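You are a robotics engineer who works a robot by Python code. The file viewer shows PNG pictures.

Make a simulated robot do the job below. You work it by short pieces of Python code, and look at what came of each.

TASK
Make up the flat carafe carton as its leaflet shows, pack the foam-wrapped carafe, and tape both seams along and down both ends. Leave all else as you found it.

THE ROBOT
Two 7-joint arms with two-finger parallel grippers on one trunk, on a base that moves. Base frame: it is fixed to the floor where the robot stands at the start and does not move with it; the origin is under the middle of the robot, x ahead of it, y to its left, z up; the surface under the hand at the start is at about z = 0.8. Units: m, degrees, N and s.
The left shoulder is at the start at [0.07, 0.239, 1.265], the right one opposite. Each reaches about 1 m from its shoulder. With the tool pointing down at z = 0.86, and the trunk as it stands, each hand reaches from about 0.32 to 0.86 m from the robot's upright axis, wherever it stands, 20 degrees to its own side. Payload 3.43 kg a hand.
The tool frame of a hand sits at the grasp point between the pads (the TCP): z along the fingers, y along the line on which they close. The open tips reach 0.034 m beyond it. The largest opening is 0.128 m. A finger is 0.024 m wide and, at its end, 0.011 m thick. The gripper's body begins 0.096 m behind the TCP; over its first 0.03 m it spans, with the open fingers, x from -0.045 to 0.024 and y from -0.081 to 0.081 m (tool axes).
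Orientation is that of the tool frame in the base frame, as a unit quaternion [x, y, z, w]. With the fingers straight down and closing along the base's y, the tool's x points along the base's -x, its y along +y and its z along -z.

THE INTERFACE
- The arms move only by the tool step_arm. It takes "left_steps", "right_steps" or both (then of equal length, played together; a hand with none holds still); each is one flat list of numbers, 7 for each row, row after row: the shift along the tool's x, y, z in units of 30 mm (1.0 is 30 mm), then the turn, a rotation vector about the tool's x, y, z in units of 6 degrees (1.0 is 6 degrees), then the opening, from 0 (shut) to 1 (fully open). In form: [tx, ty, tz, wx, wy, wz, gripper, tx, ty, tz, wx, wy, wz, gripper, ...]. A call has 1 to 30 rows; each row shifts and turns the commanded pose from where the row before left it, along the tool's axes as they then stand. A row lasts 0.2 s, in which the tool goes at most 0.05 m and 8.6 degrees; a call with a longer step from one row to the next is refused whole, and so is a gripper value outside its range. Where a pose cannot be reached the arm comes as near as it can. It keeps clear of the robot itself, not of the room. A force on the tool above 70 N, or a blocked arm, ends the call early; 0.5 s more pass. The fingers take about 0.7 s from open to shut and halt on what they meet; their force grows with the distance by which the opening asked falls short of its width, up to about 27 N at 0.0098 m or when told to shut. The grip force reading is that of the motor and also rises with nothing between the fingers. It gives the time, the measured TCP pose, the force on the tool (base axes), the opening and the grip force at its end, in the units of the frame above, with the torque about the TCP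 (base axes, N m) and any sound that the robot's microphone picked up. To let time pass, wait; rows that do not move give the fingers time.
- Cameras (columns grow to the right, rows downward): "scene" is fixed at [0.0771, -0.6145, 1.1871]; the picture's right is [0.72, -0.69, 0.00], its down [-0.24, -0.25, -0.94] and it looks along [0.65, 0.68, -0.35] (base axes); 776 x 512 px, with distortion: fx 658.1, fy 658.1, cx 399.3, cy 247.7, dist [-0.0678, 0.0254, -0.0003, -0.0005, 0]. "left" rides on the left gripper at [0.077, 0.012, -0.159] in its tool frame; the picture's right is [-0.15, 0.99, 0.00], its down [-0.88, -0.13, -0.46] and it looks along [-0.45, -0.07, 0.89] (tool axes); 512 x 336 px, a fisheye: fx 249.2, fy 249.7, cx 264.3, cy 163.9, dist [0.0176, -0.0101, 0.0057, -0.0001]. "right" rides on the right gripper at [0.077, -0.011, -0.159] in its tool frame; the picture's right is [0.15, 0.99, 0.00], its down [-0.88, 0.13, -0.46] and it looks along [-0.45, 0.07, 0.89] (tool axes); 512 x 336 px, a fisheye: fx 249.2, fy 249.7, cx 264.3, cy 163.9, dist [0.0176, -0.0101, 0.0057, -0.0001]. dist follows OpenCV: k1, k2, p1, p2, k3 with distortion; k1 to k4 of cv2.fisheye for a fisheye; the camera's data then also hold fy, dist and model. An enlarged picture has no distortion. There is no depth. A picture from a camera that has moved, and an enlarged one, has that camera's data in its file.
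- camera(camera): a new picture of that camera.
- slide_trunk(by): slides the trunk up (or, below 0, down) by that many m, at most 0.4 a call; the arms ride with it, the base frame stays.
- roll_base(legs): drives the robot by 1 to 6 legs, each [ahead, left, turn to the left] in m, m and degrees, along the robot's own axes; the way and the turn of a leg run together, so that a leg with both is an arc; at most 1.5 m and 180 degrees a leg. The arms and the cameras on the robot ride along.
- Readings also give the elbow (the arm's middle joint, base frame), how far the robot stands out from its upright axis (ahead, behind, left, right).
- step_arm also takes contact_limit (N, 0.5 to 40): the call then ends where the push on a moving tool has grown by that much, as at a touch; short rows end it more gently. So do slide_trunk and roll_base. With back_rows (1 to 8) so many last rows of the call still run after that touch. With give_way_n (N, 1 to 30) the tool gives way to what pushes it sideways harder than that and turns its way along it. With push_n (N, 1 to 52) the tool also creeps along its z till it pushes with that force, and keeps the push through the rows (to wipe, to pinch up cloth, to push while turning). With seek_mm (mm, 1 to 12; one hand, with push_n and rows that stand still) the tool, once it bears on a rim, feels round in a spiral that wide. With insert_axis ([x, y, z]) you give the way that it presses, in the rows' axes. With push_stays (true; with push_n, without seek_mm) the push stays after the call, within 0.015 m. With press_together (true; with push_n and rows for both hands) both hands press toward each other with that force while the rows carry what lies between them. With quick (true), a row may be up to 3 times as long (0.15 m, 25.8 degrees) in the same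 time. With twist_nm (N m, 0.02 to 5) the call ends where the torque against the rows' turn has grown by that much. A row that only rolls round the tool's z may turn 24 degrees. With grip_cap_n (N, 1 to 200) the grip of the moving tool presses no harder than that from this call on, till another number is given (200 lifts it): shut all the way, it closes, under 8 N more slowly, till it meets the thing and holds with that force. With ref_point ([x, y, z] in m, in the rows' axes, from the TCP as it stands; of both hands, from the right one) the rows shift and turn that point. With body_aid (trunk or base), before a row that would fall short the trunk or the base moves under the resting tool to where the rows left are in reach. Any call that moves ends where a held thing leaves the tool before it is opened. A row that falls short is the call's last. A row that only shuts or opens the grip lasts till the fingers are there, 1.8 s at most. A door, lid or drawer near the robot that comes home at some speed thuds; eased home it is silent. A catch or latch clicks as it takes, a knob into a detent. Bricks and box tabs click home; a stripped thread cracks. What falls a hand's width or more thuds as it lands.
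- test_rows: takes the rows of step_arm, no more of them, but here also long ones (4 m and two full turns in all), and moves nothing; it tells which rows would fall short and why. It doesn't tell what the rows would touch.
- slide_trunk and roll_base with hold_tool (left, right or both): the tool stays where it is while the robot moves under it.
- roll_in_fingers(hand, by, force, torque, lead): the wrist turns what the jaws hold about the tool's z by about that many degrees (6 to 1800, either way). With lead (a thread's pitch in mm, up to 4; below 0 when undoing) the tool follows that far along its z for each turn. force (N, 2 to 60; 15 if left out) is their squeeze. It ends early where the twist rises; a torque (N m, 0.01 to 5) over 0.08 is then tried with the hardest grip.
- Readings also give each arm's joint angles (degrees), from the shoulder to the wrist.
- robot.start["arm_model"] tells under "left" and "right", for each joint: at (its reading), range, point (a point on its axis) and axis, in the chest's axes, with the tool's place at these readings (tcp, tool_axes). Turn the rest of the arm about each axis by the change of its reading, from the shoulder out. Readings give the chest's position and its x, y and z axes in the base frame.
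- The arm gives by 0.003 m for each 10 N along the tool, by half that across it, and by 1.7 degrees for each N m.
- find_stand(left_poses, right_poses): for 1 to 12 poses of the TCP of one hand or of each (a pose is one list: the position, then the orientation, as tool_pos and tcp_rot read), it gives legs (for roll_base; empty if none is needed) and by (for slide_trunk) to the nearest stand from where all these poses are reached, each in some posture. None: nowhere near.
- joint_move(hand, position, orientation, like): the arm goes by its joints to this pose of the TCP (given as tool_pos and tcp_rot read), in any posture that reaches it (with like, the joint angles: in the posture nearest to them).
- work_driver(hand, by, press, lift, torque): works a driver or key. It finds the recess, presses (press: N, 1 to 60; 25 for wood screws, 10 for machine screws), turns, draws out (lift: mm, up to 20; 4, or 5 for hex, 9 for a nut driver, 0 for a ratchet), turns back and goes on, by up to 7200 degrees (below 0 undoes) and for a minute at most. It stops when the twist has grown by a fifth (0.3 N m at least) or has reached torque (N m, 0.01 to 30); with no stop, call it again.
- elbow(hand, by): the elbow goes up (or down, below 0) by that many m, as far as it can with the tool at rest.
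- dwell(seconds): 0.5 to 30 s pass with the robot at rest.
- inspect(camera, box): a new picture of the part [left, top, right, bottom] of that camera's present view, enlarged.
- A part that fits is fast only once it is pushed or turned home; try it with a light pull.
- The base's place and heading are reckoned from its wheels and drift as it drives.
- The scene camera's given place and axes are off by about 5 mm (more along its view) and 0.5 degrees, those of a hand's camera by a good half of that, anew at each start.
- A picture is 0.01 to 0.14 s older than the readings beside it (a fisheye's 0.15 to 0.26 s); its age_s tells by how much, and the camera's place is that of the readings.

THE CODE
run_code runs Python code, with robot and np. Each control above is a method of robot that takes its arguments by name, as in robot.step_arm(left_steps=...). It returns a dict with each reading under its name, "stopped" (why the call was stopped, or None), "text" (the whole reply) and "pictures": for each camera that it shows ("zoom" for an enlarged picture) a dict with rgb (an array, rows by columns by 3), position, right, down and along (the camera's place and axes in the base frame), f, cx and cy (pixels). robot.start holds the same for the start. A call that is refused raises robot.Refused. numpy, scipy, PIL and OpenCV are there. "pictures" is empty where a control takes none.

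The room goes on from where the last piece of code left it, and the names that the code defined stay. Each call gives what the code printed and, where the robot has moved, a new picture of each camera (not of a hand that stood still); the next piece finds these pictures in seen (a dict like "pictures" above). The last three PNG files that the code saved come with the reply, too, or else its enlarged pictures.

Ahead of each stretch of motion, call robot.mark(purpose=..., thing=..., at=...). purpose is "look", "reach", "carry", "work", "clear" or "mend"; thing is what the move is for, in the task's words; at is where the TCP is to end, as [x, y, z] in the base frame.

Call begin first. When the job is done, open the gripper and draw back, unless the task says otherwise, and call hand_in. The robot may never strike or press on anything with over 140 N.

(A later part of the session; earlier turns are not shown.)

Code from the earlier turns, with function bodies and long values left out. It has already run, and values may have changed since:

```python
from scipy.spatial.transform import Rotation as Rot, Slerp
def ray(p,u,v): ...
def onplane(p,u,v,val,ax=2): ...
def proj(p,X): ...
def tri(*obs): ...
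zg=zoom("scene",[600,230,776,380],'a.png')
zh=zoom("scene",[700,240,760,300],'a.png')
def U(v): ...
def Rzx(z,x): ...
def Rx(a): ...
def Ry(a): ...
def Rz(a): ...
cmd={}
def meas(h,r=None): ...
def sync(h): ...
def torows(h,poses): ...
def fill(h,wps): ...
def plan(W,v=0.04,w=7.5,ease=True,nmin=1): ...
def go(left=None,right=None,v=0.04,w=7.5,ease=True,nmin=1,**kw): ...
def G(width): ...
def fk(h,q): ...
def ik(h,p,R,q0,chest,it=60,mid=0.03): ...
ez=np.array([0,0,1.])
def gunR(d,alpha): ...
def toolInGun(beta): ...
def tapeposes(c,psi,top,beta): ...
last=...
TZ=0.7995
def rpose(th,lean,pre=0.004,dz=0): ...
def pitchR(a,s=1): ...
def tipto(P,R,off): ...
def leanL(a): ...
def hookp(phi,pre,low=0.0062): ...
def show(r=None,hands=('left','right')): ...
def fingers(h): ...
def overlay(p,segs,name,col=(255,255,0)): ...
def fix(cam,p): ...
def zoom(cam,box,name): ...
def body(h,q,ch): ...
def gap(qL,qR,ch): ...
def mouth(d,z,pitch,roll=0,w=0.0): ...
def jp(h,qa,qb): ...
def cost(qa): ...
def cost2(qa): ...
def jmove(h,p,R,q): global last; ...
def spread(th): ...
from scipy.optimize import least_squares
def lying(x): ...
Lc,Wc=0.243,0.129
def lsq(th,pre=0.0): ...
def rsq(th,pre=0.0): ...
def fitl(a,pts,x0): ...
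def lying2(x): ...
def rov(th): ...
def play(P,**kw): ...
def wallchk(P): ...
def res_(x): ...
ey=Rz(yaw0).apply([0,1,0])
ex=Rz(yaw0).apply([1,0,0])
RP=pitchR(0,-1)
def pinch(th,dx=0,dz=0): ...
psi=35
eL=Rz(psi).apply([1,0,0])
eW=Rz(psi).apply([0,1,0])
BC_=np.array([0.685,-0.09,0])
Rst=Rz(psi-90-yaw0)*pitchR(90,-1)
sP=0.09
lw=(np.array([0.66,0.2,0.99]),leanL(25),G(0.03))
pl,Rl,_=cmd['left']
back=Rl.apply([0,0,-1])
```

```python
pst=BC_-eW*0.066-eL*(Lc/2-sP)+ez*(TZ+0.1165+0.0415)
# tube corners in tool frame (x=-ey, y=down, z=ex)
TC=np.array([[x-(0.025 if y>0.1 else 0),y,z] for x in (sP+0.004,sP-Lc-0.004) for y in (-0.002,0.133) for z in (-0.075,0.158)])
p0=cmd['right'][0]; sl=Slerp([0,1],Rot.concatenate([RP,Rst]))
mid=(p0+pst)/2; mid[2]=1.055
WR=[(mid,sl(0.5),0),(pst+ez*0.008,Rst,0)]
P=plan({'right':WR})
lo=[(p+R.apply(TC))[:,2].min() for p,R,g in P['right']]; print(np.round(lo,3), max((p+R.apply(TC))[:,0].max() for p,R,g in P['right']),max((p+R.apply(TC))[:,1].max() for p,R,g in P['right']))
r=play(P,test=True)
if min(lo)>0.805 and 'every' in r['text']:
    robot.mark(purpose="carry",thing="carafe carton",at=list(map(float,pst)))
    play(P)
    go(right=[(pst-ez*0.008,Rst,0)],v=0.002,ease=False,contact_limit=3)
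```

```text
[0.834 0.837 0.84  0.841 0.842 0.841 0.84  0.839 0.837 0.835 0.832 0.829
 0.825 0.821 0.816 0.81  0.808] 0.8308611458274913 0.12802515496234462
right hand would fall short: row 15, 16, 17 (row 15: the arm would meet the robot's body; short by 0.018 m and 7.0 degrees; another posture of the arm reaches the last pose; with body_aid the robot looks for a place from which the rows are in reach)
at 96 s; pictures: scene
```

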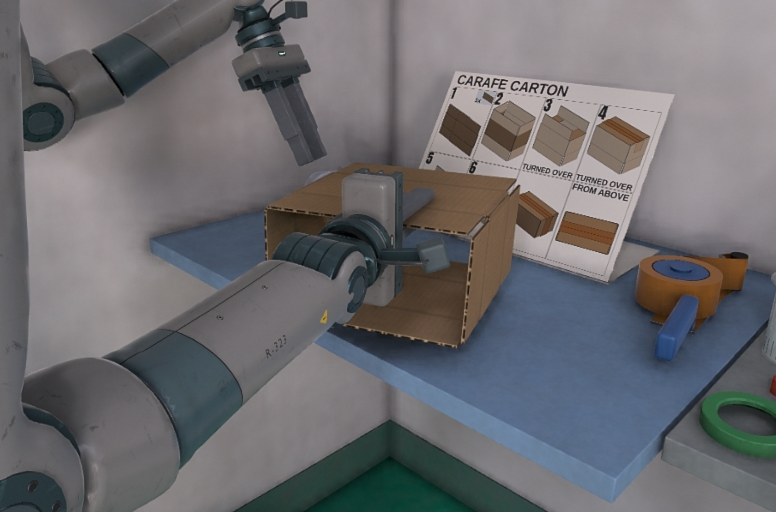

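```python
ch=np.array(last['chest position']); q0=np.array(last['right_joint angles']); qL=np.array(last['left_joint angles'])
tg=pst+ez*0.055
qT,e,el=ik('right',tg,Rst,[60,18,-78,85,55,-95,30],ch,mid=0.0); print(np.round(qT),e,el)
lo=[];mx=[]
for t in np.linspace(0,1,11):
    x,Rm,_,_=fk('right',q0+(qT-q0)*t); c_=x+ch+TC@Rm.T; lo.append(c_[:,2].min()); mx.append(c_[:,:2].max(0))
print(np.round(lo,3),np.max(mx,0)); jp('right',q0,qT)
if min(lo)>0.82 and np.max(mx,0)[0]<0.9 and np.max(mx,0)[1]<0.15:
    robot.mark(purpose="carry",thing="carafe carton",at=list(map(float,pst)))
    jmove('right',tg,Rst,qT)
    go(right=[(pst+ez*0.007,Rst,0)],v=0.02,quiet=True)
    go(right=[(pst-ez*0.008,Rst,0)],v=0.002,ease=False,contact_limit=3)
```

```text
[ 62.  21. -72.  86.  64. -94.  25.] 1.535515218968908e-16 [ 0.5034 -0.4391  1.2369]
[0.834 0.808 0.786 0.772 0.762 0.759 0.763 0.766 0.777 0.807 0.854] [0.8268 0.2858]
    [[0.59, -0.1, 0.97], [0.64, -0.04, 0.96], [0.66, 0.0, 0.96], [0.67, 0.02, 0.95], [0.68, -0.01, 0.95], [0.69, -0.07, 0.96], [0.7, -0.16, 1.01]] [0.24 0.19 0.14 0.12 0.12 0.13 0.17 0.22 0.26]
at 96 s; pictures: none, as the robot has not moved
```

```python
robot.mark(purpose="carry",thing="carafe carton",at=list(map(float,pst)))
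play({'right':P['right'][:11]})
last=robot.elbow(hand='right',by=0.1); show(hands=('right',))
P2={'right':P['right'][11:]}
r=play(P2,test=True)
if 'every' in r['text']:
    play(P2)
    go(right=[(pst-ez*0.008,Rst,0)],v=0.002,ease=False,contact_limit=3)
```

```text
t 100.0 {} 
  left [0.6586 0.1974 0.9861] err mm [-1.4 -2.6 -3.9] rot [-0.1 -0.3 -0.1] F [0.2, 0.0, 0.0] M [0.01, 0.05, 0.02] w 0.0318 0.2 
     q [20.2, 24.3, -5.4, 102.4, 49.0, -102.6, 132.8] elb [0.3095, 0.3345, 1.0663]
  right [ 0.6626 -0.1433  1.0442] err mm [ 1.3 -2.  -1.5] rot [-0.2  0.2  0. ] F [-0.3, 0.4, -1.4] M [-0.04, 0.0, -0.01] w 0.0029 26.5 
     q [18.4, -7.3, -24.7, 115.8, -15.4, -106.4, -38.6] elb [0.3029, -0.2508, 1.0265]
t 101.8 {} 
  right [ 0.662  -0.1442  1.0439] err mm [ 0.7 -2.9 -1.8] rot [-0.2  0.1 -0.2] F [-0.2, -0.2, -1.1] M [-0.08, 0.01, 0.02] w 0.0029 26.9 
     q [42.4, 19.3, -60.6, 116.0, 17.5, -105.6, 7.8] elb [0.4278, -0.4337, 1.1255]
every row is in reach
t 103.5 {} 
  left [0.6583 0.197  0.9863] err mm [-1.7 -3.  -3.7] rot [-0.1 -0.3 -0.2] F [0.2, -0.2, -0.1] M [0.01, -0.03, 0.0] w 0.0318 0.1 
     q [20.1, 24.3, -5.3, 102.6, 49.0, -102.6, 132.9] elb [0.3091, 0.3386, 1.0629]
  right [ 0.698  -0.1649  0.9657] err mm [ 0.9 -2.8  0.2] rot [-0.1  0.4  0.1] F [1.3, -0.1, 2.1] M [-0.04, 0.28, 0.06] w 0.0029 26.7 
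     q [43.2, 11.6, -45.3, 84.0, 38.2, -107.7, 9.4] elb [0.4449, -0.3774, 1.1292]
t 104.6 {'stopped in row 3 (right hand)': "the force on the tool changed by as much as was asked; the commanded pose now lies on the row's line, as far along as the tool got"} stopped in row 3 (right hand): the force on the tool changed by as much as was asked; the 
  left [0.6579 0.1981 0.9862] err mm [-2.1 -1.9 -3.8] rot [-0.1 -0.3 -0.2] F [-0.4, 0.7, 0.3] M [0.06, -0.03, 0.0] w 0.0318 0.1 
     q [20.1, 24.3, -5.3, 102.5, 49.0, -102.6, 132.8] elb [0.3091, 0.3386, 1.0629]
  right [ 0.6984 -0.1646  0.9657] err mm [ 1.3 -2.5 16.2] rot [-0.2  0.3  0.1] F [0.5, -0.4, 0.2] M [-0.03, 0.23, 0.07] w 0.0029 27.0 
     q [43.3, 11.5, -45.3, 83.9, 38.2, -107.7, 9.4] elb [0.4466, -0.3806, 1.127]
at 105 s; pictures: scene, right
```

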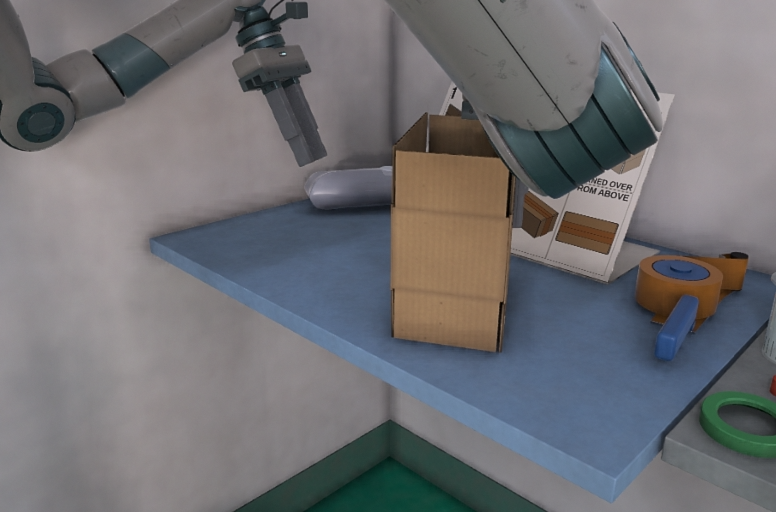

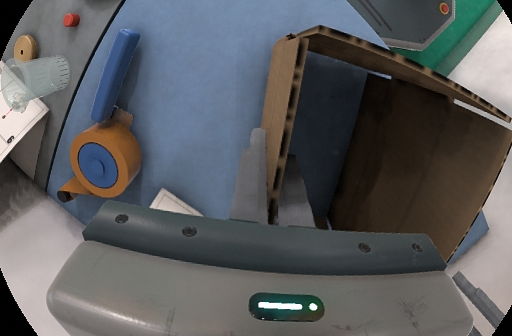

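```python
g3=zoom('right',[50,20,160,215],'c.png')
p0=cmd['right'][0]
robot.mark(purpose="clear",thing="carafe carton",at=list(map(float,p0+ez*0.11)))
play({'right':[(p0,Rst,G(0.012)),(p0,Rst,G(0.03)),(p0+ez*0.01-eW*0.005,Rst,G(0.05)),(p0+ez*0.04-eW*0.008,Rst,G(0.05)),(p0+ez*0.08-eW*0.008,Rst,G(0.05)),(p0+ez*0.11-eW*0.008,Rst,G(0.05))]})
a=zoom('scene',[340,90,560,370],'a.png')
b=zoom('right',[220,0,512,260],'b.png')
```

```text
t 107.1 {} 
  left [0.6577 0.198  0.9864] err mm [-0.2 -0.1  0.2] rot [0. 0. 0.] F [-0.2, 0.2, -0.3] M [0.01, 0.0, 0.02] w 0.0318 0.0 
     q [20.1, 24.3, -5.3, 102.5, 49.0, -102.6, 132.9] elb [0.3091, 0.3386, 1.0629]
  right [ 0.7018 -0.1717  1.076 ] err mm [-1.2 -0.5  0.3] rot [ 0.5 -0.2 -0.4] F [0.8, 0.6, -0.5] M [-0.02, 0.0, 0.0] w 0.0501 0.0 
     q [59.5, 19.9, -59.0, 91.6, 60.3, -107.3, 24.1] elb [0.5022, -0.4396, 1.2261]
at 107 s; pictures: scene, right, c.png, a.png, b.png
```

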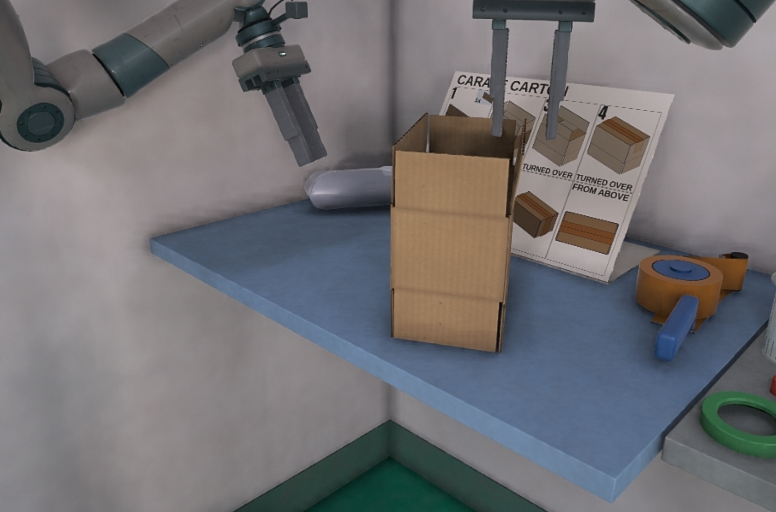

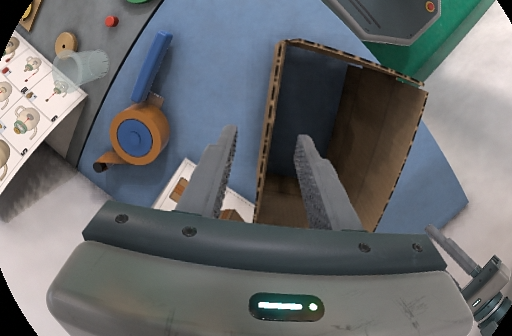

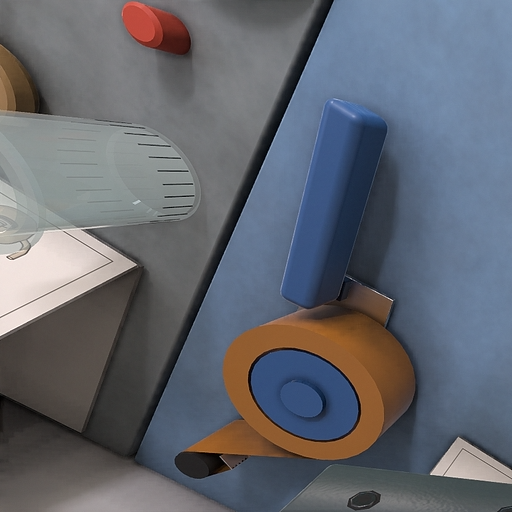

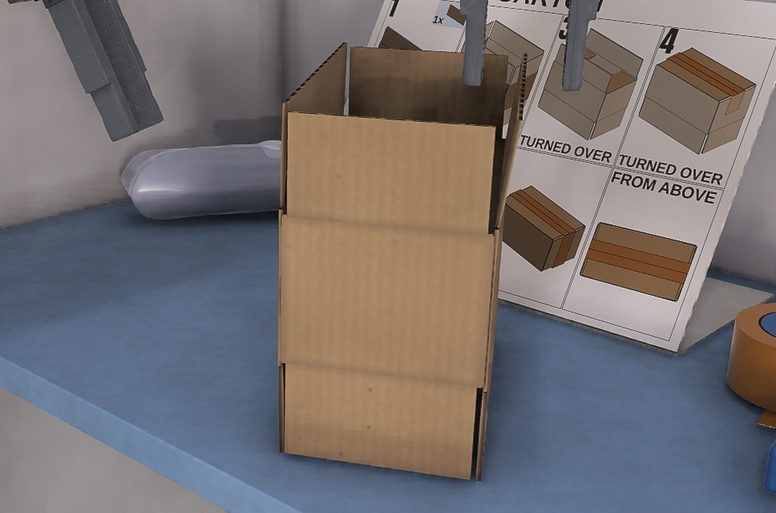

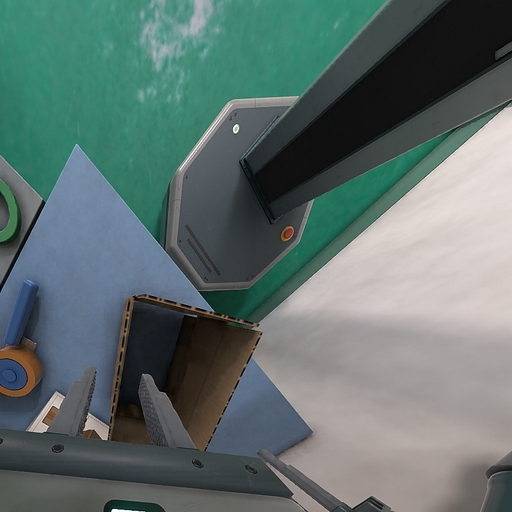

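```python
sr=fix('right',seen['right'])
def stand(x):
    cx,cy,ps,th,L,W=x[:6]; eL=Rz(ps).apply([1,0,0]); eS=Rz(ps+th).apply([1,0,0]); eW=Rz(ps).apply([0,1,0])
    return np.array([cx,cy,0]),eL,eS,eW,L,W
def res_(x):
    c,eL,eS,eW,L,W=stand(x); z0,z1,z2,z3=x[6:10]
    K=lambda i,j,z,ins=0:c+eL*i*L/2+eS*j*(W/2-ins)+ez*z
    o=[(a,K(-1,-1,z0)+eL*.003,(480,480)),(a,K(-1,1,z0)+eL*.003,(281,452)),
       (a,K(-1,-1,z1),(487,389)),(a,K(-1,1,z1),(280,364)),(a,K(-1,-1,z2),(499,230)),(a,K(-1,1,z2),(281,211)),
       (a,K(-1,1,z3)+eL*.003,(283,104)),(a,K(1,1,z3)-eL*.003,(346,42)),
       (a,K(-1,-1,z3-.0035,.004),(494,126)),(a,K(-1,1,z3-.0035,.004),(288,112)),(a,K(1,-1,z3-.0035,.004),(506,56)),(a,K(1,1,z3-.0035,.004),(351,47)),
       (sr,K(-1,1,z3)+eL*.003,(427,92)),(sr,K(-1,-1,z3-.0035,.004),(300,40)),(sr,K(-1,1,z3-.0035,.004),(423,83))]
    return np.concatenate([(proj(p,X)[0]-uv)*(3 if p is sr else 1) for p,X,uv in o]+[[(z0-TZ)*2000,(L-0.246)*500]])
f=least_squares(res_,[0.685,-0.09,35,80,0.245,0.13,TZ,0.864,0.968,1.032]); print(f.x,np.round(f.fun,1))
print('gun roller',onplane(g3,191,464,0.852),'hub',onplane(g3,301,400,0.856),'handle',onplane(g3,340,105,0.843),onplane(g3,296,300,0.843))
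zgf=fix('scene',zg); zhf=fix('scene',zh)
print(tri((zhf,470,126),(g3,191,464)),tri((zgf,359,122),(g3,301,400)),tri((zgf,311,353),(g3,340,105)),tri((zgf,392,222),(g3,296,300)),tri((zhf,289,121),(g3,230,470)),tri((zhf,346,146),(g3,220,456)))
```

```text
[ 0.6915 -0.0896 34.8513 84.9893  0.2444  0.1291  0.8008  0.8678  0.9706
  1.0349] [-2.2  1.7  2.8  2.1 -3.4 -0.3  2.6  0.1 -5.4 -0.4  1.2  0.1 -0.   2.2
 -0.7  0.2 -1.   0.9  0.4  1.5  0.9 -2.  -0.2 -0.7  2.4 -4.8 -4.9 -0.5
  1.2  6.2  2.7 -0.8]
gun roller [ 1.0271 -0.3402  0.852 ] hub [ 0.9107 -0.3012  0.856 ] handle [ 0.7321 -0.3685  0.843 ] [ 0.8541 -0.3397  0.843 ]
(array([ 1.0186, -0.3364,  0.8543]), [0.0034, 0.0034]) (array([ 0.9069, -0.299 ,  0.857 ]), [0.0025, 0.0025]) (array([ 0.7293, -0.3644,  0.846 ]), [0.0026, 0.0026]) (array([ 0.8514, -0.3376,  0.8441]), [0.0019, 0.0019]) (array([ 1.0056, -0.313 ,  0.8524]), [0.004, 0.004]) (array([ 0.9991, -0.3241,  0.8522]), [0.0031, 0.0031])
at 107 s; pictures: none, as the robot has not moved
```

```python
sync('left');sync('right')
def setbox(c,ps):
    global BC_,eL,eW,psi
    BC_=np.array([c[0],c[1],0.]); psi=ps; eL=Rz(ps).apply([1,0,0]); eW=Rz(ps).apply([0,1,0])
setbox((0.6915,-0.0896),34.9)
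Lb,Wb=0.2444,0.129; ZM=0.966
def lean(R,d,a): return Rot.from_rotvec(np.cross(ez,U(d))*np.radians(a))*R
def minorp(end,phi,gapn=0.0,rr=0.044):
    t=np.radians(phi); inn=-eL*end
    v=inn*np.sin(t)+ez*np.cos(t); n=-inn*np.cos(t)+ez*np.sin(t)
    if end<0: R=lean(Rzx(-ez,-eL),-eL,22); g=G(0.02); hw=0.021
    else: R=lean(Rzx(-ez,-eW),eW,10); g=0.0; hw=0.011
    sup=abs(R.apply([1,0,0])@n)*0.012+abs(R.apply([0,1,0])@n)*hw
    P=BC_+eL*end*(Lb/2-0.0015)+ez*ZM+v*rr+n*(0.003+sup+gapn)
    return (tipto(P,R,[0,0,0.034]),R,g)
l0=minorp(1,0,0.008); r0=minorp(-1,0,0.008)
WL=[(l0[0]+np.array([-0.025,0.11,0.0]),l0[1],G(0.01)),(l0[0]+eL*0.012+eW*0.03,l0[1],0),l0]
WR=[(r0[0]+eL*0.04-eW*0.04+ez*0.05,lean(Rst,-eL,15),G(0.03)),(r0[0]-eL*0.008+ez*0.025,r0[1],G(0.02)),r0]
go(WL+[minorp(1,t) for t in (45,90,150)],WR+[minorp(-1,t) for t in (45,90,150)],test=True)
def bx(P): P=np.array(P)-BC_; return np.round([P@eL,P@eW,P[2]],3)
Pp=plan({'left':WL,'right':WR})
for h in Pp: print([bx(p+R.apply([0,0,0.034])).tolist() for p,R,g in Pp[h]])
```

```text
every row is in reach
[[0.145, 0.229, 0.964], [0.164, 0.202, 0.98], [0.179, 0.17, 0.995], [0.186, 0.139, 1.005], [0.186, 0.109, 1.01], [0.176, 0.078, 1.01], [0.16, 0.043, 1.01], [0.148, 0.014, 1.01], [0.143, -0.0, 1.01]]
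[[-0.043, -0.073, 1.046], [-0.055, -0.07, 1.052], [-0.071, -0.063, 1.056], [-0.087, -0.054, 1.058], [-0.104, -0.042, 1.059], [-0.127, -0.024, 1.055], [-0.149, -0.003, 1.041], [-0.148, 0.001, 1.023], [-0.143, 0.0, 1.01]]
at 107 s; pictures: scene
```

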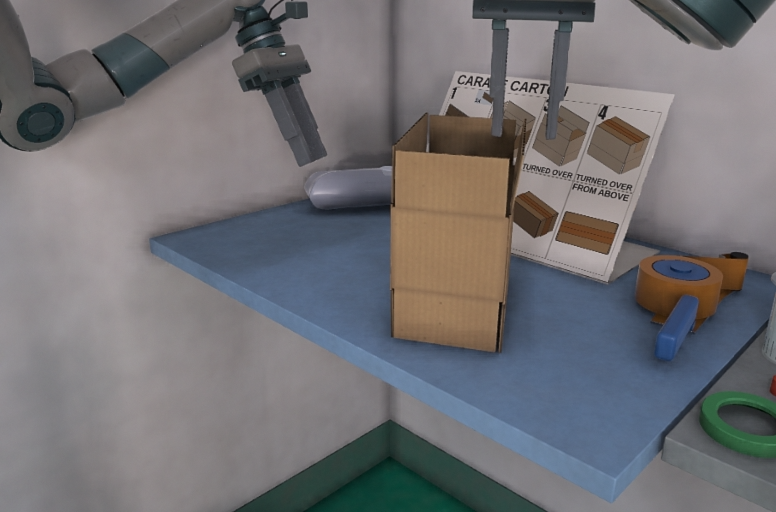

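```python
robot.mark(purpose="reach",thing="short bottom flaps",at=list(map(float,r0[0])))
play(Pp,quiet=True)
ph=list(range(0,101,10))
robot.mark(purpose="work",thing="short bottom flaps",at=list(map(float,minorp(-1,100)[0])))
r=play({'left':[minorp(1,t) for t in ph],'right':[minorp(-1,t) for t in ph]},contact_limit=14)
```

```text
t 114.9 {} 
  left [ 0.7515 -0.0409  1.0042] err mm [0.9 0.3 5.5] rot [ 0.1 -0.1  0.1] F [2.6, -0.4, 9.8] M [0.03, -0.08, 0.0] w 0.0 19.0 
     q [42.4, 1.6, -30.6, 79.3, 27.1, -105.4, 159.5] elb [0.4504, 0.156, 1.1224]
  right [ 0.618  -0.1414  0.9994] err mm [-0.9 -1.2  0.3] rot [-0.2 -0.2  0.4] F [-0.6, -0.5, 2.4] M [0.0, 0.01, 0.0] w 0.0211 0.0 
     q [45.5, 29.4, -66.5, 116.0, 40.7, -86.6, 37.2] elb [0.4248, -0.5026, 1.1561]
at 115 s; pictures: scene, right, left
```

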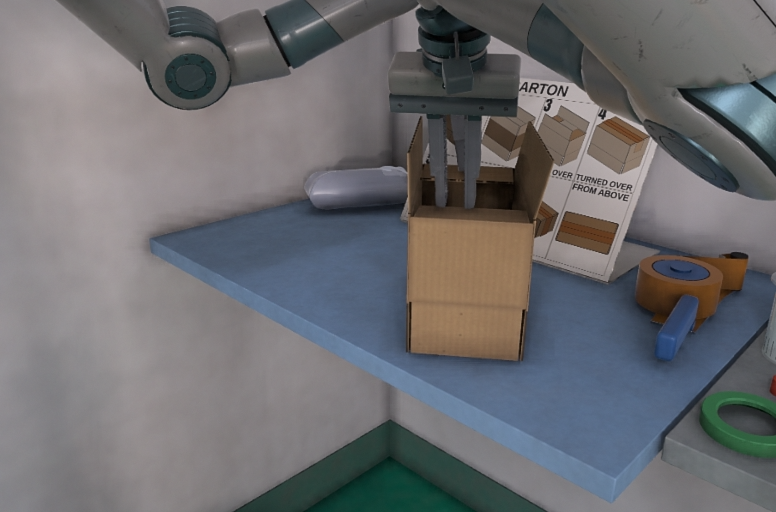

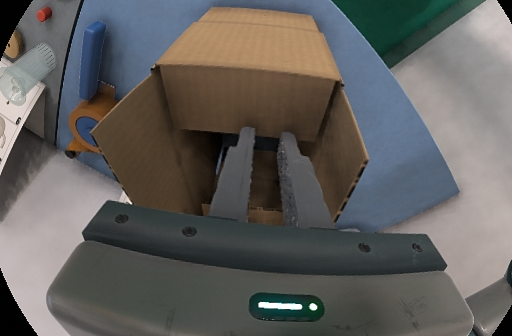

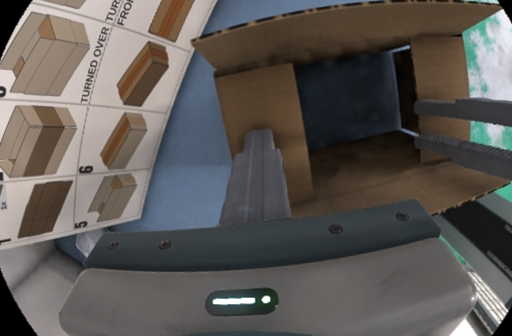

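```python
a=zoom('scene',[370,100,590,380],'a.png'); sr=fix('right',seen['right']); sl_=fix('left',seen['left'])
b=zoom('left',[180,0,510,230],'b.png'); c=zoom('right',[80,0,390,230],'c.png')
```

```text
at 115 s; pictures: a.png, b.png, c.png
```

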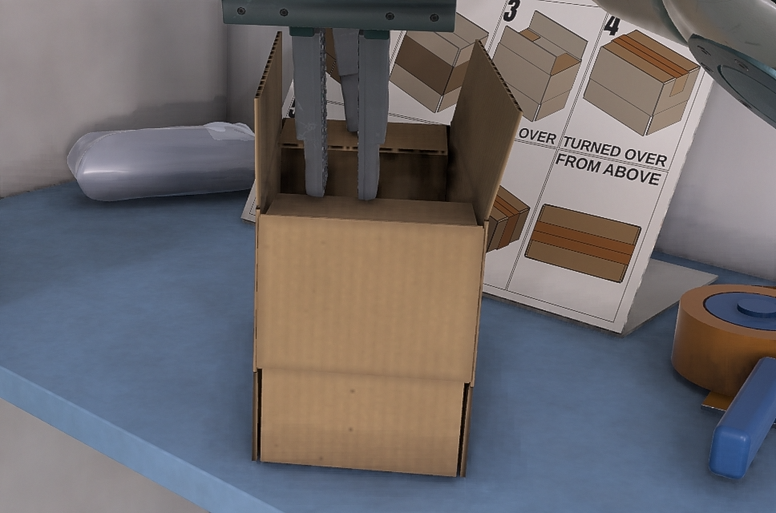

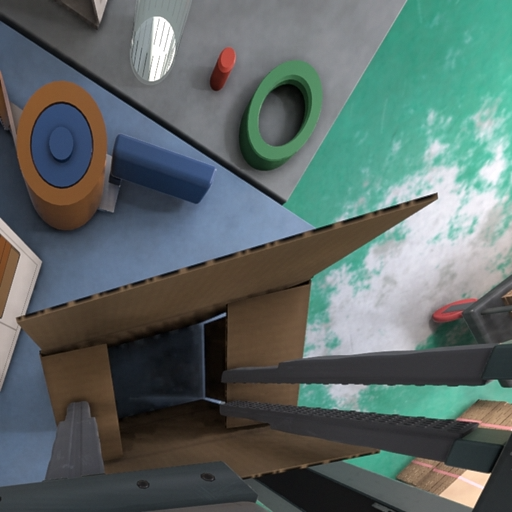

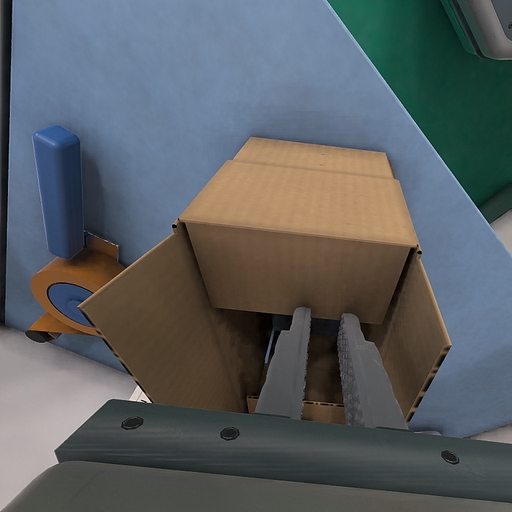

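```python
for n,o in [('near R',[(a,486,222),(b,311,281),(c,177,223)]),('near L',[(a,258,212),(c,418,250)]),('far R',[(a,450,124),(b,40,352)]),
  ('near minor edge R',[(a,471,203),(b,227,305),(c,212,307)]),('near minor edge L',[(a,277,194),(b,227,429),(c,382,324)]),('far minor edge R',[(a,447,151),(b,107,344)]),('far minor edge L',[(a,280,141),(b,122,458)]),
  ('R major near top',[(a,520,112),(b,437,195),(c,79,305)]),('R major far top',[(a,478,41),(b,19,317)]),('L major near top',[(a,257,96),(c,448,347)])]:
    X,e=tri(*o); print(n,X,bx(X),e)
for h in ('left','right'):
    p,R=meas(h); print(h,bx(p+R.apply([0,0,0.034])))
```

```text
near R [ 0.6293 -0.2429  0.9673] [-0.139 -0.09   0.967] [0.0024, 0.0026, 0.0015]
near L [ 0.547  -0.1422  0.97  ] [-0.149  0.04   0.97 ] [0.0001, 0.0001]
far R [ 0.8169 -0.0803  0.9657] [ 0.108 -0.064  0.966] [0.0005, 0.0005]
near minor edge R [ 0.6783 -0.1996  0.9586] [-0.074 -0.083  0.959] [0.0013, 0.0018, 0.0018]
near minor edge L [ 0.6018 -0.1026  0.9591] [-0.081  0.041  0.959] [0.0018, 0.0016, 0.0018]
far minor edge R [ 0.7623 -0.1175  0.9617] [ 0.042 -0.063  0.962] [0.0004, 0.0004]
far minor edge L [ 0.6894 -0.0201  0.9644] [0.038 0.058 0.964] [0.0013, 0.0013]
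R major near top [ 0.6428 -0.2522  1.0319] [-0.133 -0.106  1.032] [0.0009, 0.0008, 0.0006]
R major far top [ 0.8227 -0.0962  1.0306] [ 0.104 -0.08   1.031] [0.0002, 0.0002]
L major near top [ 0.548  -0.1396  1.0384] [-0.146  0.041  1.038] [0.0003, 0.0003]
left [ 0.077 -0.     0.971]
right [-0.077 -0.     0.968]
at 115 s; pictures: none, as the robot has not moved
```

```python
setbox(BC_-eL*0.021-eW*0.012,40.5)
def minorp(end,phi,gapn=0.0,rr=0.044):
    t=np.radians(phi); inn=-eL*end
    v=inn*np.sin(t)+ez*np.cos(t); n=-inn*np.cos(t)+ez*np.sin(t)
    if end<0: R=lean(Rzx(-ez,-eL),-eL,np.interp(phi,[100,140],[22,8])); g=G(0.02); hw=0.021
    else: R=lean(Rzx(-ez,Rz(-8).apply(-eW)),eW,10); g=0.0; hw=0.011
    sup=abs(R.apply([1,0,0])@n)*0.012+abs(R.apply([0,1,0])@n)*hw
    P=BC_+eL*end*(Lb/2-0.0015)+ez*ZM+v*rr+n*(0.003+sup+gapn)
    return (tipto(P,R,[0,0,0.034]),R,g)
ph=[108,116,124,131,138]
L_=[cmd['left']]*2+[minorp(1,85,0,0.03),minorp(1,78,0,0.04),minorp(1,88),minorp(1,100)]
R_=[minorp(-1,98,0,0.056)]+[minorp(-1,100)]*5
P2={'left':[minorp(1,t) for t in ph],'right':[minorp(-1,t) for t in ph]}
r=play({'left':L_+P2['left'],'right':R_+P2['right']},test=True)
if 'every' in r['text']:
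    robot.mark(purpose="work",thing="short bottom flaps",at=list(map(float,minorp(-1,138)[0])))
    play({'left':L_,'right':R_})
    play(P2,contact_limit=10)
```

```text
every row is in reach
t 116.6 {} 
  left [ 0.7349 -0.0556  1.0014] err mm [-0.3  1.9  2.7] rot [ 0.3 -0.1  0.1] F [3.1, 0.5, 6.1] M [0.12, -0.1, -0.04] w 0.0 18.3 
     q [40.9, 0.9, -32.3, 82.4, 25.6, -106.4, 159.5] elb [0.4412, 0.1469, 1.1144]
  right [ 0.6139 -0.1718  0.9987] err mm [ 0.  -2.9 -0.4] rot [ 0.1 -0.2  0. ] F [-0.6, -0.2, 2.4] M [0.04, 0.01, -0.02] w 0.0212 0.2 
     q [45.9, 34.7, -66.9, 117.6, 44.6, -82.1, 30.8] elb [0.4105, -0.5385, 1.1725]
t 118.1 {} 
  left [ 0.7383 -0.0523  0.9769] err mm [-0.8  1.9  1.1] rot [ 0.4 -0.   0.1] F [-1.1, -0.6, 4.4] M [0.08, -0.02, 0.0] w 0.0 18.7 
     q [40.0, 1.0, -32.4, 79.8, 25.0, -103.3, 158.2] elb [0.4386, 0.1494, 1.1083]
  right [ 0.6164 -0.1685  0.9773] err mm [ 1.2 -0.7  1.7] rot [-0.  -0.4  0.3] F [1.2, 1.3, 1.8] M [0.06, -0.03, -0.04] w 0.0211 0.0 
     q [49.8, 28.8, -69.5, 108.3, 51.8, -91.2, 29.0] elb [0.4443, -0.4976, 1.1766]
at 118 s; pictures: scene, right, left
```

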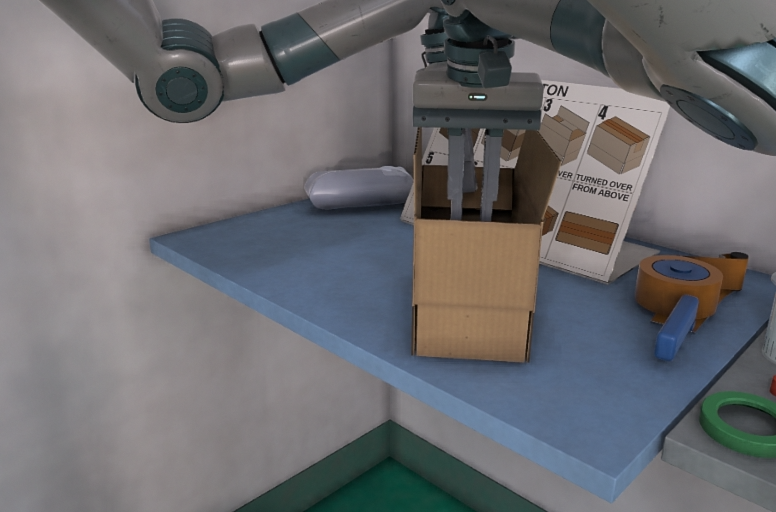

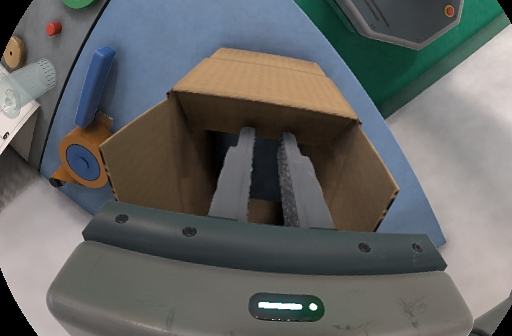

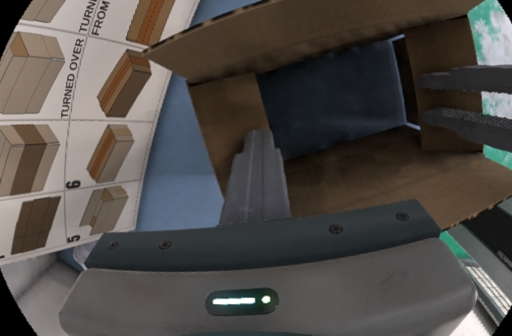

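```python
sr=fix('right',seen['right']); sl_=fix('left',seen['left']); sc=fix('scene',seen['scene'])
print(bx(tri((sr,170,94),(sc,543,224))[0]),bx(tri((sr,360,123),(sc,414,219))[0]),bx(tri((sl_,257,74),(sc,511,209))[0]),bx(tri((sl_,189,83),(sc,514,169))[0]))
ph=[143,148,153,157,161]
r=play({'left':[minorp(1,t,0,0.042) for t in ph],'right':[minorp(-1,t,0,0.042) for t in ph]},contact_limit=6)
```

```text
[-0.128 -0.075  0.967] [-0.128  0.058  0.968] [ 0.072 -0.057  0.92 ] [ 0.122 -0.063  0.964]
t 119.8 {} 
  left [ 0.7461 -0.0473  0.9649] err mm [-1.5 -0.3  0.1] rot [0.1 0.2 0. ] F [-0.5, -1.0, 2.8] M [-0.02, 0.0, 0.01] w 0.0 18.7 
     q [40.3, 1.9, -33.1, 77.3, 26.0, -100.7, 157.5] elb [0.4374, 0.1592, 1.1135]
  right [ 0.6054 -0.1746  0.9659] err mm [-1.4  0.4  1.1] rot [-0.1 -0.4  0.2] F [2.7, 1.2, 1.1] M [0.07, -0.07, -0.01] w 0.0211 0.1 
     q [48.6, 29.5, -70.1, 108.8, 51.1, -90.9, 29.2] elb [0.4392, -0.5015, 1.1743]
at 120 s; pictures: scene, right, left
```

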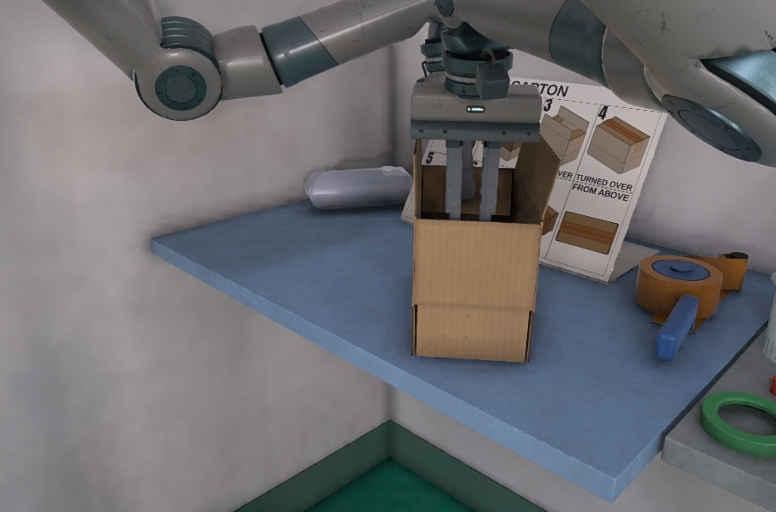

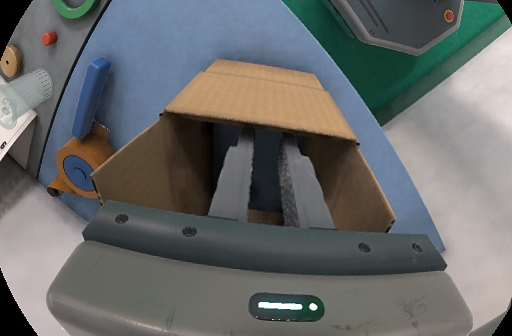

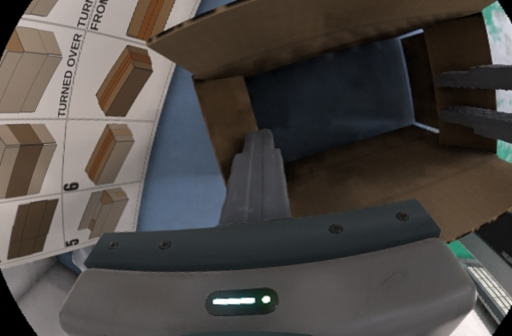

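```python
ph=[150,130,108,85]
L_=[minorp(1,t,0,0.042) for t in ph]; R_=[minorp(-1,t,0,0.042) for t in ph]
for dz in (0.025,0.055,0.075):
    L_.append((L_[3][0]+ez*dz,L_[3][1],0)); R_.append((R_[3][0]+ez*dz,R_[3][1],G(0.02)))
robot.mark(purpose="clear",thing="short bottom flaps",at=list(map(float,R_[-1][0])))
r=play({'left':L_,'right':R_})
a=zoom('scene',[370,100,590,380],'a.png')
```

```text
t 121.7 {} 
  left [ 0.7368 -0.0535  1.0826] err mm [-0.9  1.9 -1.6] rot [0.2 0.2 0. ] F [-0.1, 0.2, 0.0] M [0.0, 0.0, 0.02] w 0.0 18.6 
     q [46.5, 1.0, -31.3, 87.5, 30.0, -115.8, 163.2] elb [0.4692, 0.1544, 1.1451]
  right [ 0.6118 -0.1707  1.0815] err mm [ 0.7  0.6 -1.2] rot [-0.3  0.1  0.1] F [0.3, 0.1, 0.8] M [0.01, -0.01, -0.01] w 0.0211 0.1 
     q [52.2, 34.1, -62.8, 123.6, 52.2, -91.4, 34.5] elb [0.4412, -0.533, 1.2073]
at 122 s; pictures: scene, right, left, a.png
```

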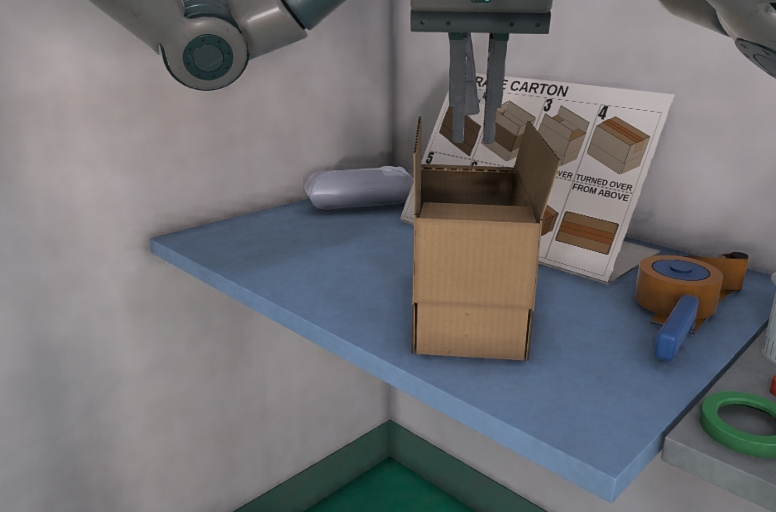

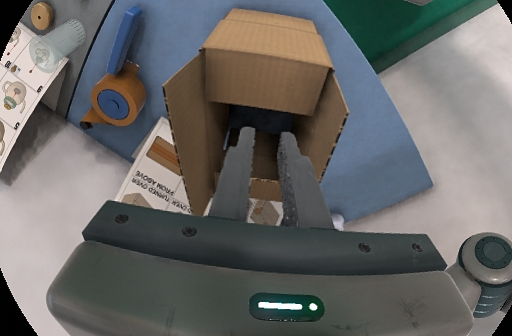

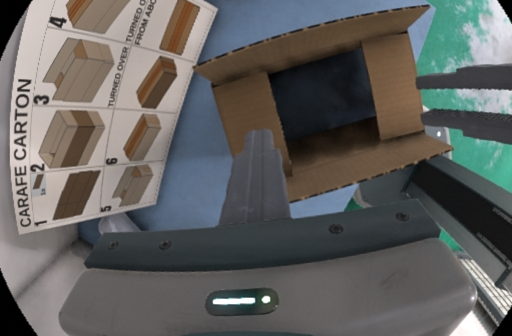

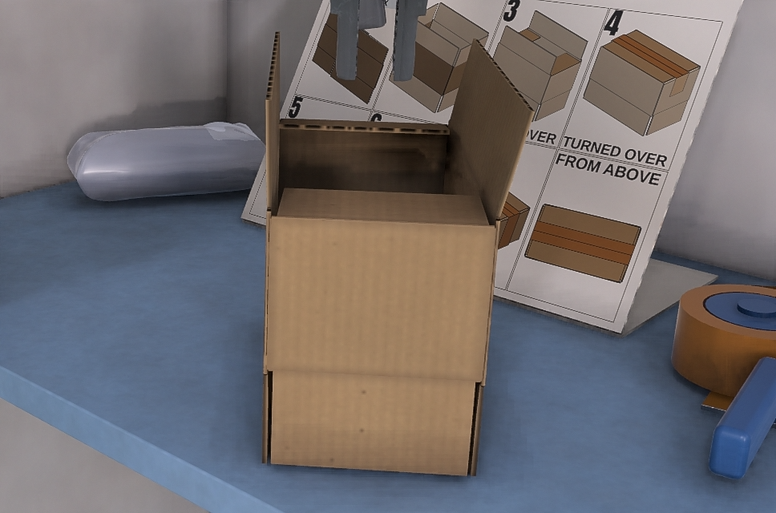

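```python
sr=fix('right',seen['right']); sl_=fix('left',seen['left'])
for n,o in [('near R',[(a,497,221),(sr,203,49),(sl_,407,30)]),('near L',[(a,268,213),(sr,331,69)]),('far R',[(a,450,124),(sl_,213,83)]),
  ('near minor edge R',[(a,481,196),(sl_,361,43),(sr,213,102)]),('far minor edge R',[(a,448,129),(sl_,265,70)]),
  ('R major near top',[(a,532,110),(sl_,429,5),(sr,164,85)]),('R major far top',[(a,478,41),(sl_,194,69)]),('L major near top',[(a,268,97),(sr,348,114),(sl_,452,150)])]:
    X,e=tri(*o); print(n,X,bx(X),e)
print(bx(onplane(a,277,32,1.035)))
gripInGun=np.array([-0.205,0.0354,0.004])
def tapepose(s,dz,al,top,beta):
    Rg=gunR(-eL,al); p=BC_+ez*(top+dz)-eL*s
    return p+Rg.apply(gripInGun),Rg*toolInGun(beta)
seq=[(-.138,-.06,97),(-.138,0.0,95),(-.06,.0125,75),(0.03,.0125,55),(.125,.0125,35),(.138,-.03,27),(.138,-.085,27),(.138,-.085,60)]
for beta in (45,):
    for ch in ([0.075,-0.077,1.42],[0.18,-0.077,1.42]):
        ch=np.array(ch); Rg=Rz(12.5)
        q,e,el=ik('right',np.array([1.020,-.337,.8285])+Rg.apply(gripInGun),Rg*toolInGun(beta),[30,25,-50,80,30,-40,-150],ch,mid=0.02)
        print(beta,ch,'pick',np.round(q),round(e,3),el)
        for top in (0.973,0.91):
            q=[60,20,-70,70,100,-70,-90]
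            for s in seq:
                q,e,el=ik('right',*tapepose(*s,top,beta),q,ch,mid=0.01); print('    ',np.round(q),round(e,3),el)
```

```text
near R [ 0.6364 -0.2464  0.9682] [-0.122 -0.074  0.968] [0.0011, 0.0008, 0.0007]
near L [ 0.5519 -0.1471  0.9691] [-0.121  0.057  0.969] [0.001, 0.001]
far R [ 0.8171 -0.0797  0.9655] [ 0.124 -0.064  0.965] [0.0001, 0.0001]
near minor edge R [ 0.682  -0.1987  0.9634] [-0.056 -0.067  0.963] [0.0046, 0.0007, 0.0041]
far minor edge R [ 0.7665 -0.1159  0.9769] [ 0.062 -0.059  0.977] [0.001, 0.001]
R major near top [ 0.6503 -0.2547  1.033 ] [-0.116 -0.089  1.033] [0.0004, 0.0005, 0.0001]
R major far top [ 0.8253 -0.0918  1.0294] [ 0.122 -0.079  1.029] [0.0019, 0.0019]
L major near top [ 0.5549 -0.1386  1.0359] [-0.114  0.061  1.036] [0.0024, 0.0016, 0.0018]
[0.115 0.069 1.035]
45 [ 0.075 -0.077  1.42 ] pick [  49.   36.  -87.   70.   15.  -26. -114.] 0.0 [ 0.4148 -0.5434  1.1828]
     [  80.  -13.  -68.    2.  105. -103. -109.] 0.085 [ 0.5536 -0.2384  1.3412]
     [  84.  -13.  -63.    2.  101. -105. -108.] 0.067 [ 0.5583 -0.2396  1.3695]
     [ 107.  -23.  -73.    2.   89. -113. -172.] 0.445 [ 0.5003 -0.12    1.5444]
     [ 170.  -23.  -82.    2.   80. -104. -172.] 1.07 [ 0.198  -0.1189  1.7978]
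     [ 170.  -23.  -82.    2.   80. -105. -172.] 1.107 [ 0.198  -0.1189  1.7978]
     [ 170.  -23.  -83.    2.   79. -105. -172.] 1.168 [ 0.199  -0.1188  1.7976]
     [ 170.  -23.  -86.    2.   76. -104. -172.] 1.225 [ 0.2006 -0.1186  1.7972]
     [ 170.  -23.  -84.    2.   80. -105. -172.] 1.151 [ 0.1992 -0.1188  1.7975]
     [  76.  -13.  -69.    2.  104.  -99. -112.] 0.097 [ 0.5466 -0.2395  1.3099]
     [  80.  -13.  -65.    2.  101. -102. -111.] 0.074 [ 0.5532 -0.2403  1.3374]
     [ 104.  -23.  -73.    2.   90. -109. -172.] 0.456 [ 0.5067 -0.12    1.5237]
     [ 170.  -23.  -81.    2.   82. -103. -172.] 1.116 [ 0.2048 -0.1189  1.7967]
     [ 170.  -23.  -82.    2.   82. -104. -172.] 1.162 [ 0.1982 -0.1189  1.7977]
     [ 170.  -23.  -84.    2.   80. -104. -172.] 1.223 [ 0.1993 -0.1187  1.7975]
     [ 170.  -23.  -87.    2.   77. -104. -172.] 1.279 [ 0.201  -0.1186  1.7971]
     [ 170.  -23.  -86.    2.   79. -105. -172.] 1.201 [ 0.2002 -0.1187  1.7973]
45 [ 0.18  -0.077  1.42 ] pick [  36.   45.  -77.   90.    3.  -36. -110.] 0.0 [ 0.4413 -0.5952  1.1607]
     [  73.   -6.  -62.   26.  100. -101.  -95.] 0.0 [ 0.6524 -0.2393  1.313 ]
     [  74.   -0.  -61.   41.  104. -101.  -85.] 0.0 [ 0.6604 -0.2838  1.3215]
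     [ 62.  29. -58.  98. 106. -82. -75.] 0.0 [ 0.5951 -0.501   1.2568]
     [ 41.  54. -47. 127. 105. -64. -89.] 0.0 [ 0.4388 -0.6484  1.2308]
     [ -17.   77.  -14.  135.  126.  -42. -145.] 0.0 [ 0.2444 -0.7326  1.3152]
     [ -31.   45.   10.  127.  113.  -72. -150.] 0.0 [ 0.1213 -0.6248  1.1481]
     [ -28.   36.   10.  120.  107.  -80. -155.] 0.0 [ 0.112  -0.5748  1.104 ]
     [ 11.  55. -26. 129.  99. -73. -98.] 0.0 [ 0.3232 -0.6571  1.1718]
     [  73.  -14.  -59.    5.   93.  -99. -110.] 0.008 [ 0.6416 -0.2204  1.2903]
     [  91.  -23.  -55.    2.   88. -103. -137.] 0.265 [ 0.6268 -0.1242  1.4508]
     [ 170.  -23.  -63.    2.   80.  -97. -172.] 1.131 [ 0.2938 -0.1217  1.8006]
     [ 170.  -23.  -63.    2.   80.  -97. -172.] 1.128 [ 0.2937 -0.1217  1.8006]
     [ 170.  -23.  -62.    2.   81.  -93. -172.] 1.19 [ 0.2934 -0.1219  1.8007]
     [ 170.  -23.  -59.    2.   84.  -91. -172.] 1.251 [ 0.2922 -0.1225  1.8012]
     [ 170.  -23.  -56.    2.   87.  -90. -172.] 1.297 [ 0.2908 -0.1233  1.8018]
     [ 170.  -23.  -56.    2.   88.  -90. -172.] 1.25 [ 0.2906 -0.1235  1.8019]
at 122 s; pictures: none, as the robot has not moved
```

```python
setbox(BC_+eL*0.001-eW*0.0035,42.6); print(BC_)
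gripInGun=np.array([-0.212,0.0354,0.0055]); beta=55
RLh=lambda a: lean(Rzx(-ez,-eW),eW,a)
for ch in ([0.21,-0.077,1.42],):
    ch=np.array(ch); Rg=Rz(12.5)
    q,e,el=ik('right',np.array([1.020,-.337,.8285])+Rg.apply(gripInGun),Rg*toolInGun(beta),[20,25,-50,80,20,-30,-140],ch,mid=0.0)
    print(beta,ch,'pick',np.round(q),round(e,3),el)
    for top in (0.973,0.91):
        q=[60,20,-70,70,100,-70,-90]
        for s in seq:
            q,e,el=ik('right',*tapepose(*s,top,beta),q,ch,mid=0.005); print('    ',np.round(q),round(e,3),el)
        q=[0,10,0,100,60,-60,100]
        for l_,w_ in [(-0.06,0.02),(-0.06,0.075),(0.06,0.075)]:
            q,e,el=ik('left',BC_+eL*l_+eW*w_+ez*(top+0.017),RLh(82),q,ch,mid=0.005); print('  L ',np.round(q),round(e,3),el)
```

```text
[ 0.6842 -0.1135  0.    ]
55 [ 0.21  -0.077  1.42 ] pick [   5.   36.  -37.   94.   -3.  -30. -136.] 0.0 [ 0.3356 -0.5512  1.0665]
     [ 74.   1. -74.  49. 103. -95. -82.] 0.0 [ 0.6888 -0.2891  1.3136]
     [ 77.   4. -71.  58. 105. -96. -76.] 0.0 [ 0.6953 -0.3138  1.3386]
     [ 69.  32. -66. 108. 101. -78. -66.] 0.0 [ 0.6317 -0.5194  1.298 ]
     [ 50.  61. -58. 137.  95. -57. -78.] 0.0 [ 0.4637 -0.6764  1.2842]
     [  26.   93.  -71.  142.  138.  -22. -163.] 0.0 [ 0.2855 -0.7456  1.4212]
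     [  47.   91. -107.  133.  164.  -23. -172.] 0.191 [ 0.2856 -0.7449  1.3965]
     [ -43.   56.    3.  125.  118.  -49. -168.] 0.0 [ 0.1371 -0.6742  1.2265]
     [ 12.  64. -32. 139.  90. -64. -90.] 0.0 [ 0.3439 -0.6921  1.2252]
  L  [-23.  -5. -17. 117.  56. -38. 112.] 0.0 [0.1397 0.1123 1.0155]
  L  [-27.   3. -18. 122.  61. -33. 113.] 0.0 [0.1096 0.1781 1.0238]
  L  [-16.  12. -12. 116.  71. -35. 117.] 0.0 [0.194  0.245  1.0064]
     [ 70.  -1. -74.  44. 100. -93. -88.] 0.0 [ 0.6783 -0.2736  1.283 ]
     [ 72.   3. -72.  55. 101. -94. -80.] 0.0 [ 0.6866 -0.3073  1.3026]
     [ 63.  32. -67. 106.  96. -76. -70.] 0.0 [ 0.6166 -0.518   1.259 ]
     [ 42.  60. -60. 134.  89. -54. -84.] 0.0 [ 0.4474 -0.6723  1.2548]
     [   1.   87.  -52.  136.  136.  -21. -169.] 0.0 [ 0.295  -0.7423  1.3711]
     [ -42.   49.    7.  124.  113.  -57. -165.] 0.0 [ 0.1151 -0.643   1.1913]
     [ -37.   37.    8.  116.  106.  -69. -167.] 0.0 [ 0.0994 -0.5789  1.1288]
     [ -0.  54. -23. 133.  84. -71. -98.] 0.0 [ 0.3035 -0.6542  1.1572]
  L  [-21.  -3. -18. 106.  71. -31.  97.] 0.0 [0.1494 0.1332 1.0103]
  L  [-25.   8. -22. 111.  78. -24.  97.] 0.0 [0.1263 0.2072 1.0194]
  L  [-14.  16. -18. 105.  88. -27.  99.] 0.0 [0.2047 0.2679 1.0097]
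at 122 s; pictures: none, as the robot has not moved
```

```python
ZJ=0.9695; lh=-0.045
def majorp(side,phi,gapn=0.0,rr=0.048,le=None):
    t=np.radians(phi); inn=-eW*side
    v=inn*np.sin(t)+ez*np.cos(t); n=-inn*np.cos(t)+ez*np.sin(t)
    H=BC_+eL*lh+eW*side*(Wb/2-0.0015)+ez*(ZJ-0.0015)
    if side>0:
        R=RLh(np.interp(phi,[0,90],[42,80]) if le is None else le); g=G(0.09)
        d=R.apply([1,0,0])@n
        P=H+v*rr+n*(0.0033+abs(d)*0.012+gapn)
    else:
        R=lean(Rzx(-ez,-eL),-eW,np.interp(phi,[0,90],[28,15])); g=0.0
        P=H+v*rr+n*(0.0033+abs(R.apply([0,1,0])@n)*0.011+gapn)
    return (tipto(P,R,[0,0,0.034]),R,g)
l0=majorp(1,0,0.018); r0=majorp(-1,-14,0.018)
WL=[(l0[0]+ez*0.045-eW*0.005+eL*0.02,RLh(36),G(0.07)),l0]
WR=[(r0[0]+ez*0.04+eW*0.005,r0[1],0),r0]
Pp=plan({'left':WL,'right':WR})
for h in Pp: print([bx(p+R.apply([0,0,0.034])).tolist() for p,R,g in Pp[h]])
r=play(Pp,test=True)
if 'every' in r['text']:
    robot.mark(purpose="reach",thing="long bottom flaps",at=list(map(float,l0[0])))
    play(Pp)
    last=robot.roll_base(legs=[[0.125,0,0]],hold_tool='both'); show(); print(last['chest position'],last['robot x, y, heading'])
```

```text
[[0.068, 0.011, 1.051], [0.046, 0.031, 1.053], [0.024, 0.052, 1.054], [0.004, 0.068, 1.056], [-0.012, 0.081, 1.057], [-0.026, 0.092, 1.059], [-0.039, 0.094, 1.033], [-0.045, 0.093, 1.016]]
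[[-0.075, -0.008, 1.051], [-0.064, -0.035, 1.05], [-0.054, -0.062, 1.049], [-0.048, -0.082, 1.049], [-0.045, -0.095, 1.048], [-0.045, -0.101, 1.046], [-0.045, -0.105, 1.022], [-0.045, -0.106, 1.007]]
every row is in reach
t 124.1 {} 
  left [ 0.5719 -0.0567  1.0372] err mm [-0.7  1.9 -4.1] rot [0.4 0.  0.2] F [-0.1, -0.2, 0.7] M [-0.02, 0.0, -0.02] w 0.0898 0.1 
     q [5.9, -1.8, -17.7, 129.6, 19.2, -97.2, 159.6] elb [0.2128, 0.1379, 0.9975]
  right [ 0.7336 -0.234   1.0339] err mm [ 0.2 -0.6 -3. ] rot [-0.3 -0.2  0.2] F [-0.7, 0.0, -0.2] M [0.0, 0.01, -0.02] w 0.0001 21.1 
     q [61.8, 23.8, -59.7, 63.4, 86.3, -98.0, -8.5] elb [0.5006, -0.4627, 1.247]
t 126.8 {'cut short': 'leg 1'} 
  left [ 0.5724 -0.0569  1.0377] err mm [-0.2  1.7 -3.6] rot [ 0.5 -0.   0.2] F [0.6, 0.1, 0.8] M [-0.01, 0.04, 0.01] w 0.0898 0.0 
     q [-6.3, -0.5, -22.8, 143.1, 13.8, -98.5, 161.2] elb [0.2236, 0.1454, 0.9913]
  right [ 0.7345 -0.2336  1.0338] err mm [ 1.1 -0.2 -3.1] rot [-0.4 -0.3  0.1] F [-0.5, -0.1, -0.9] M [0.0, 0.01, 0.04] w 0.0001 21.2 
     q [54.0, 33.9, -58.9, 90.2, 88.0, -95.7, 6.4] elb [0.5517, -0.5349, 1.2154]
[0.1769, -0.0791, 1.4205] [0.1735, -0.0792, -0.1]
at 127 s; pictures: scene, right, left
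```

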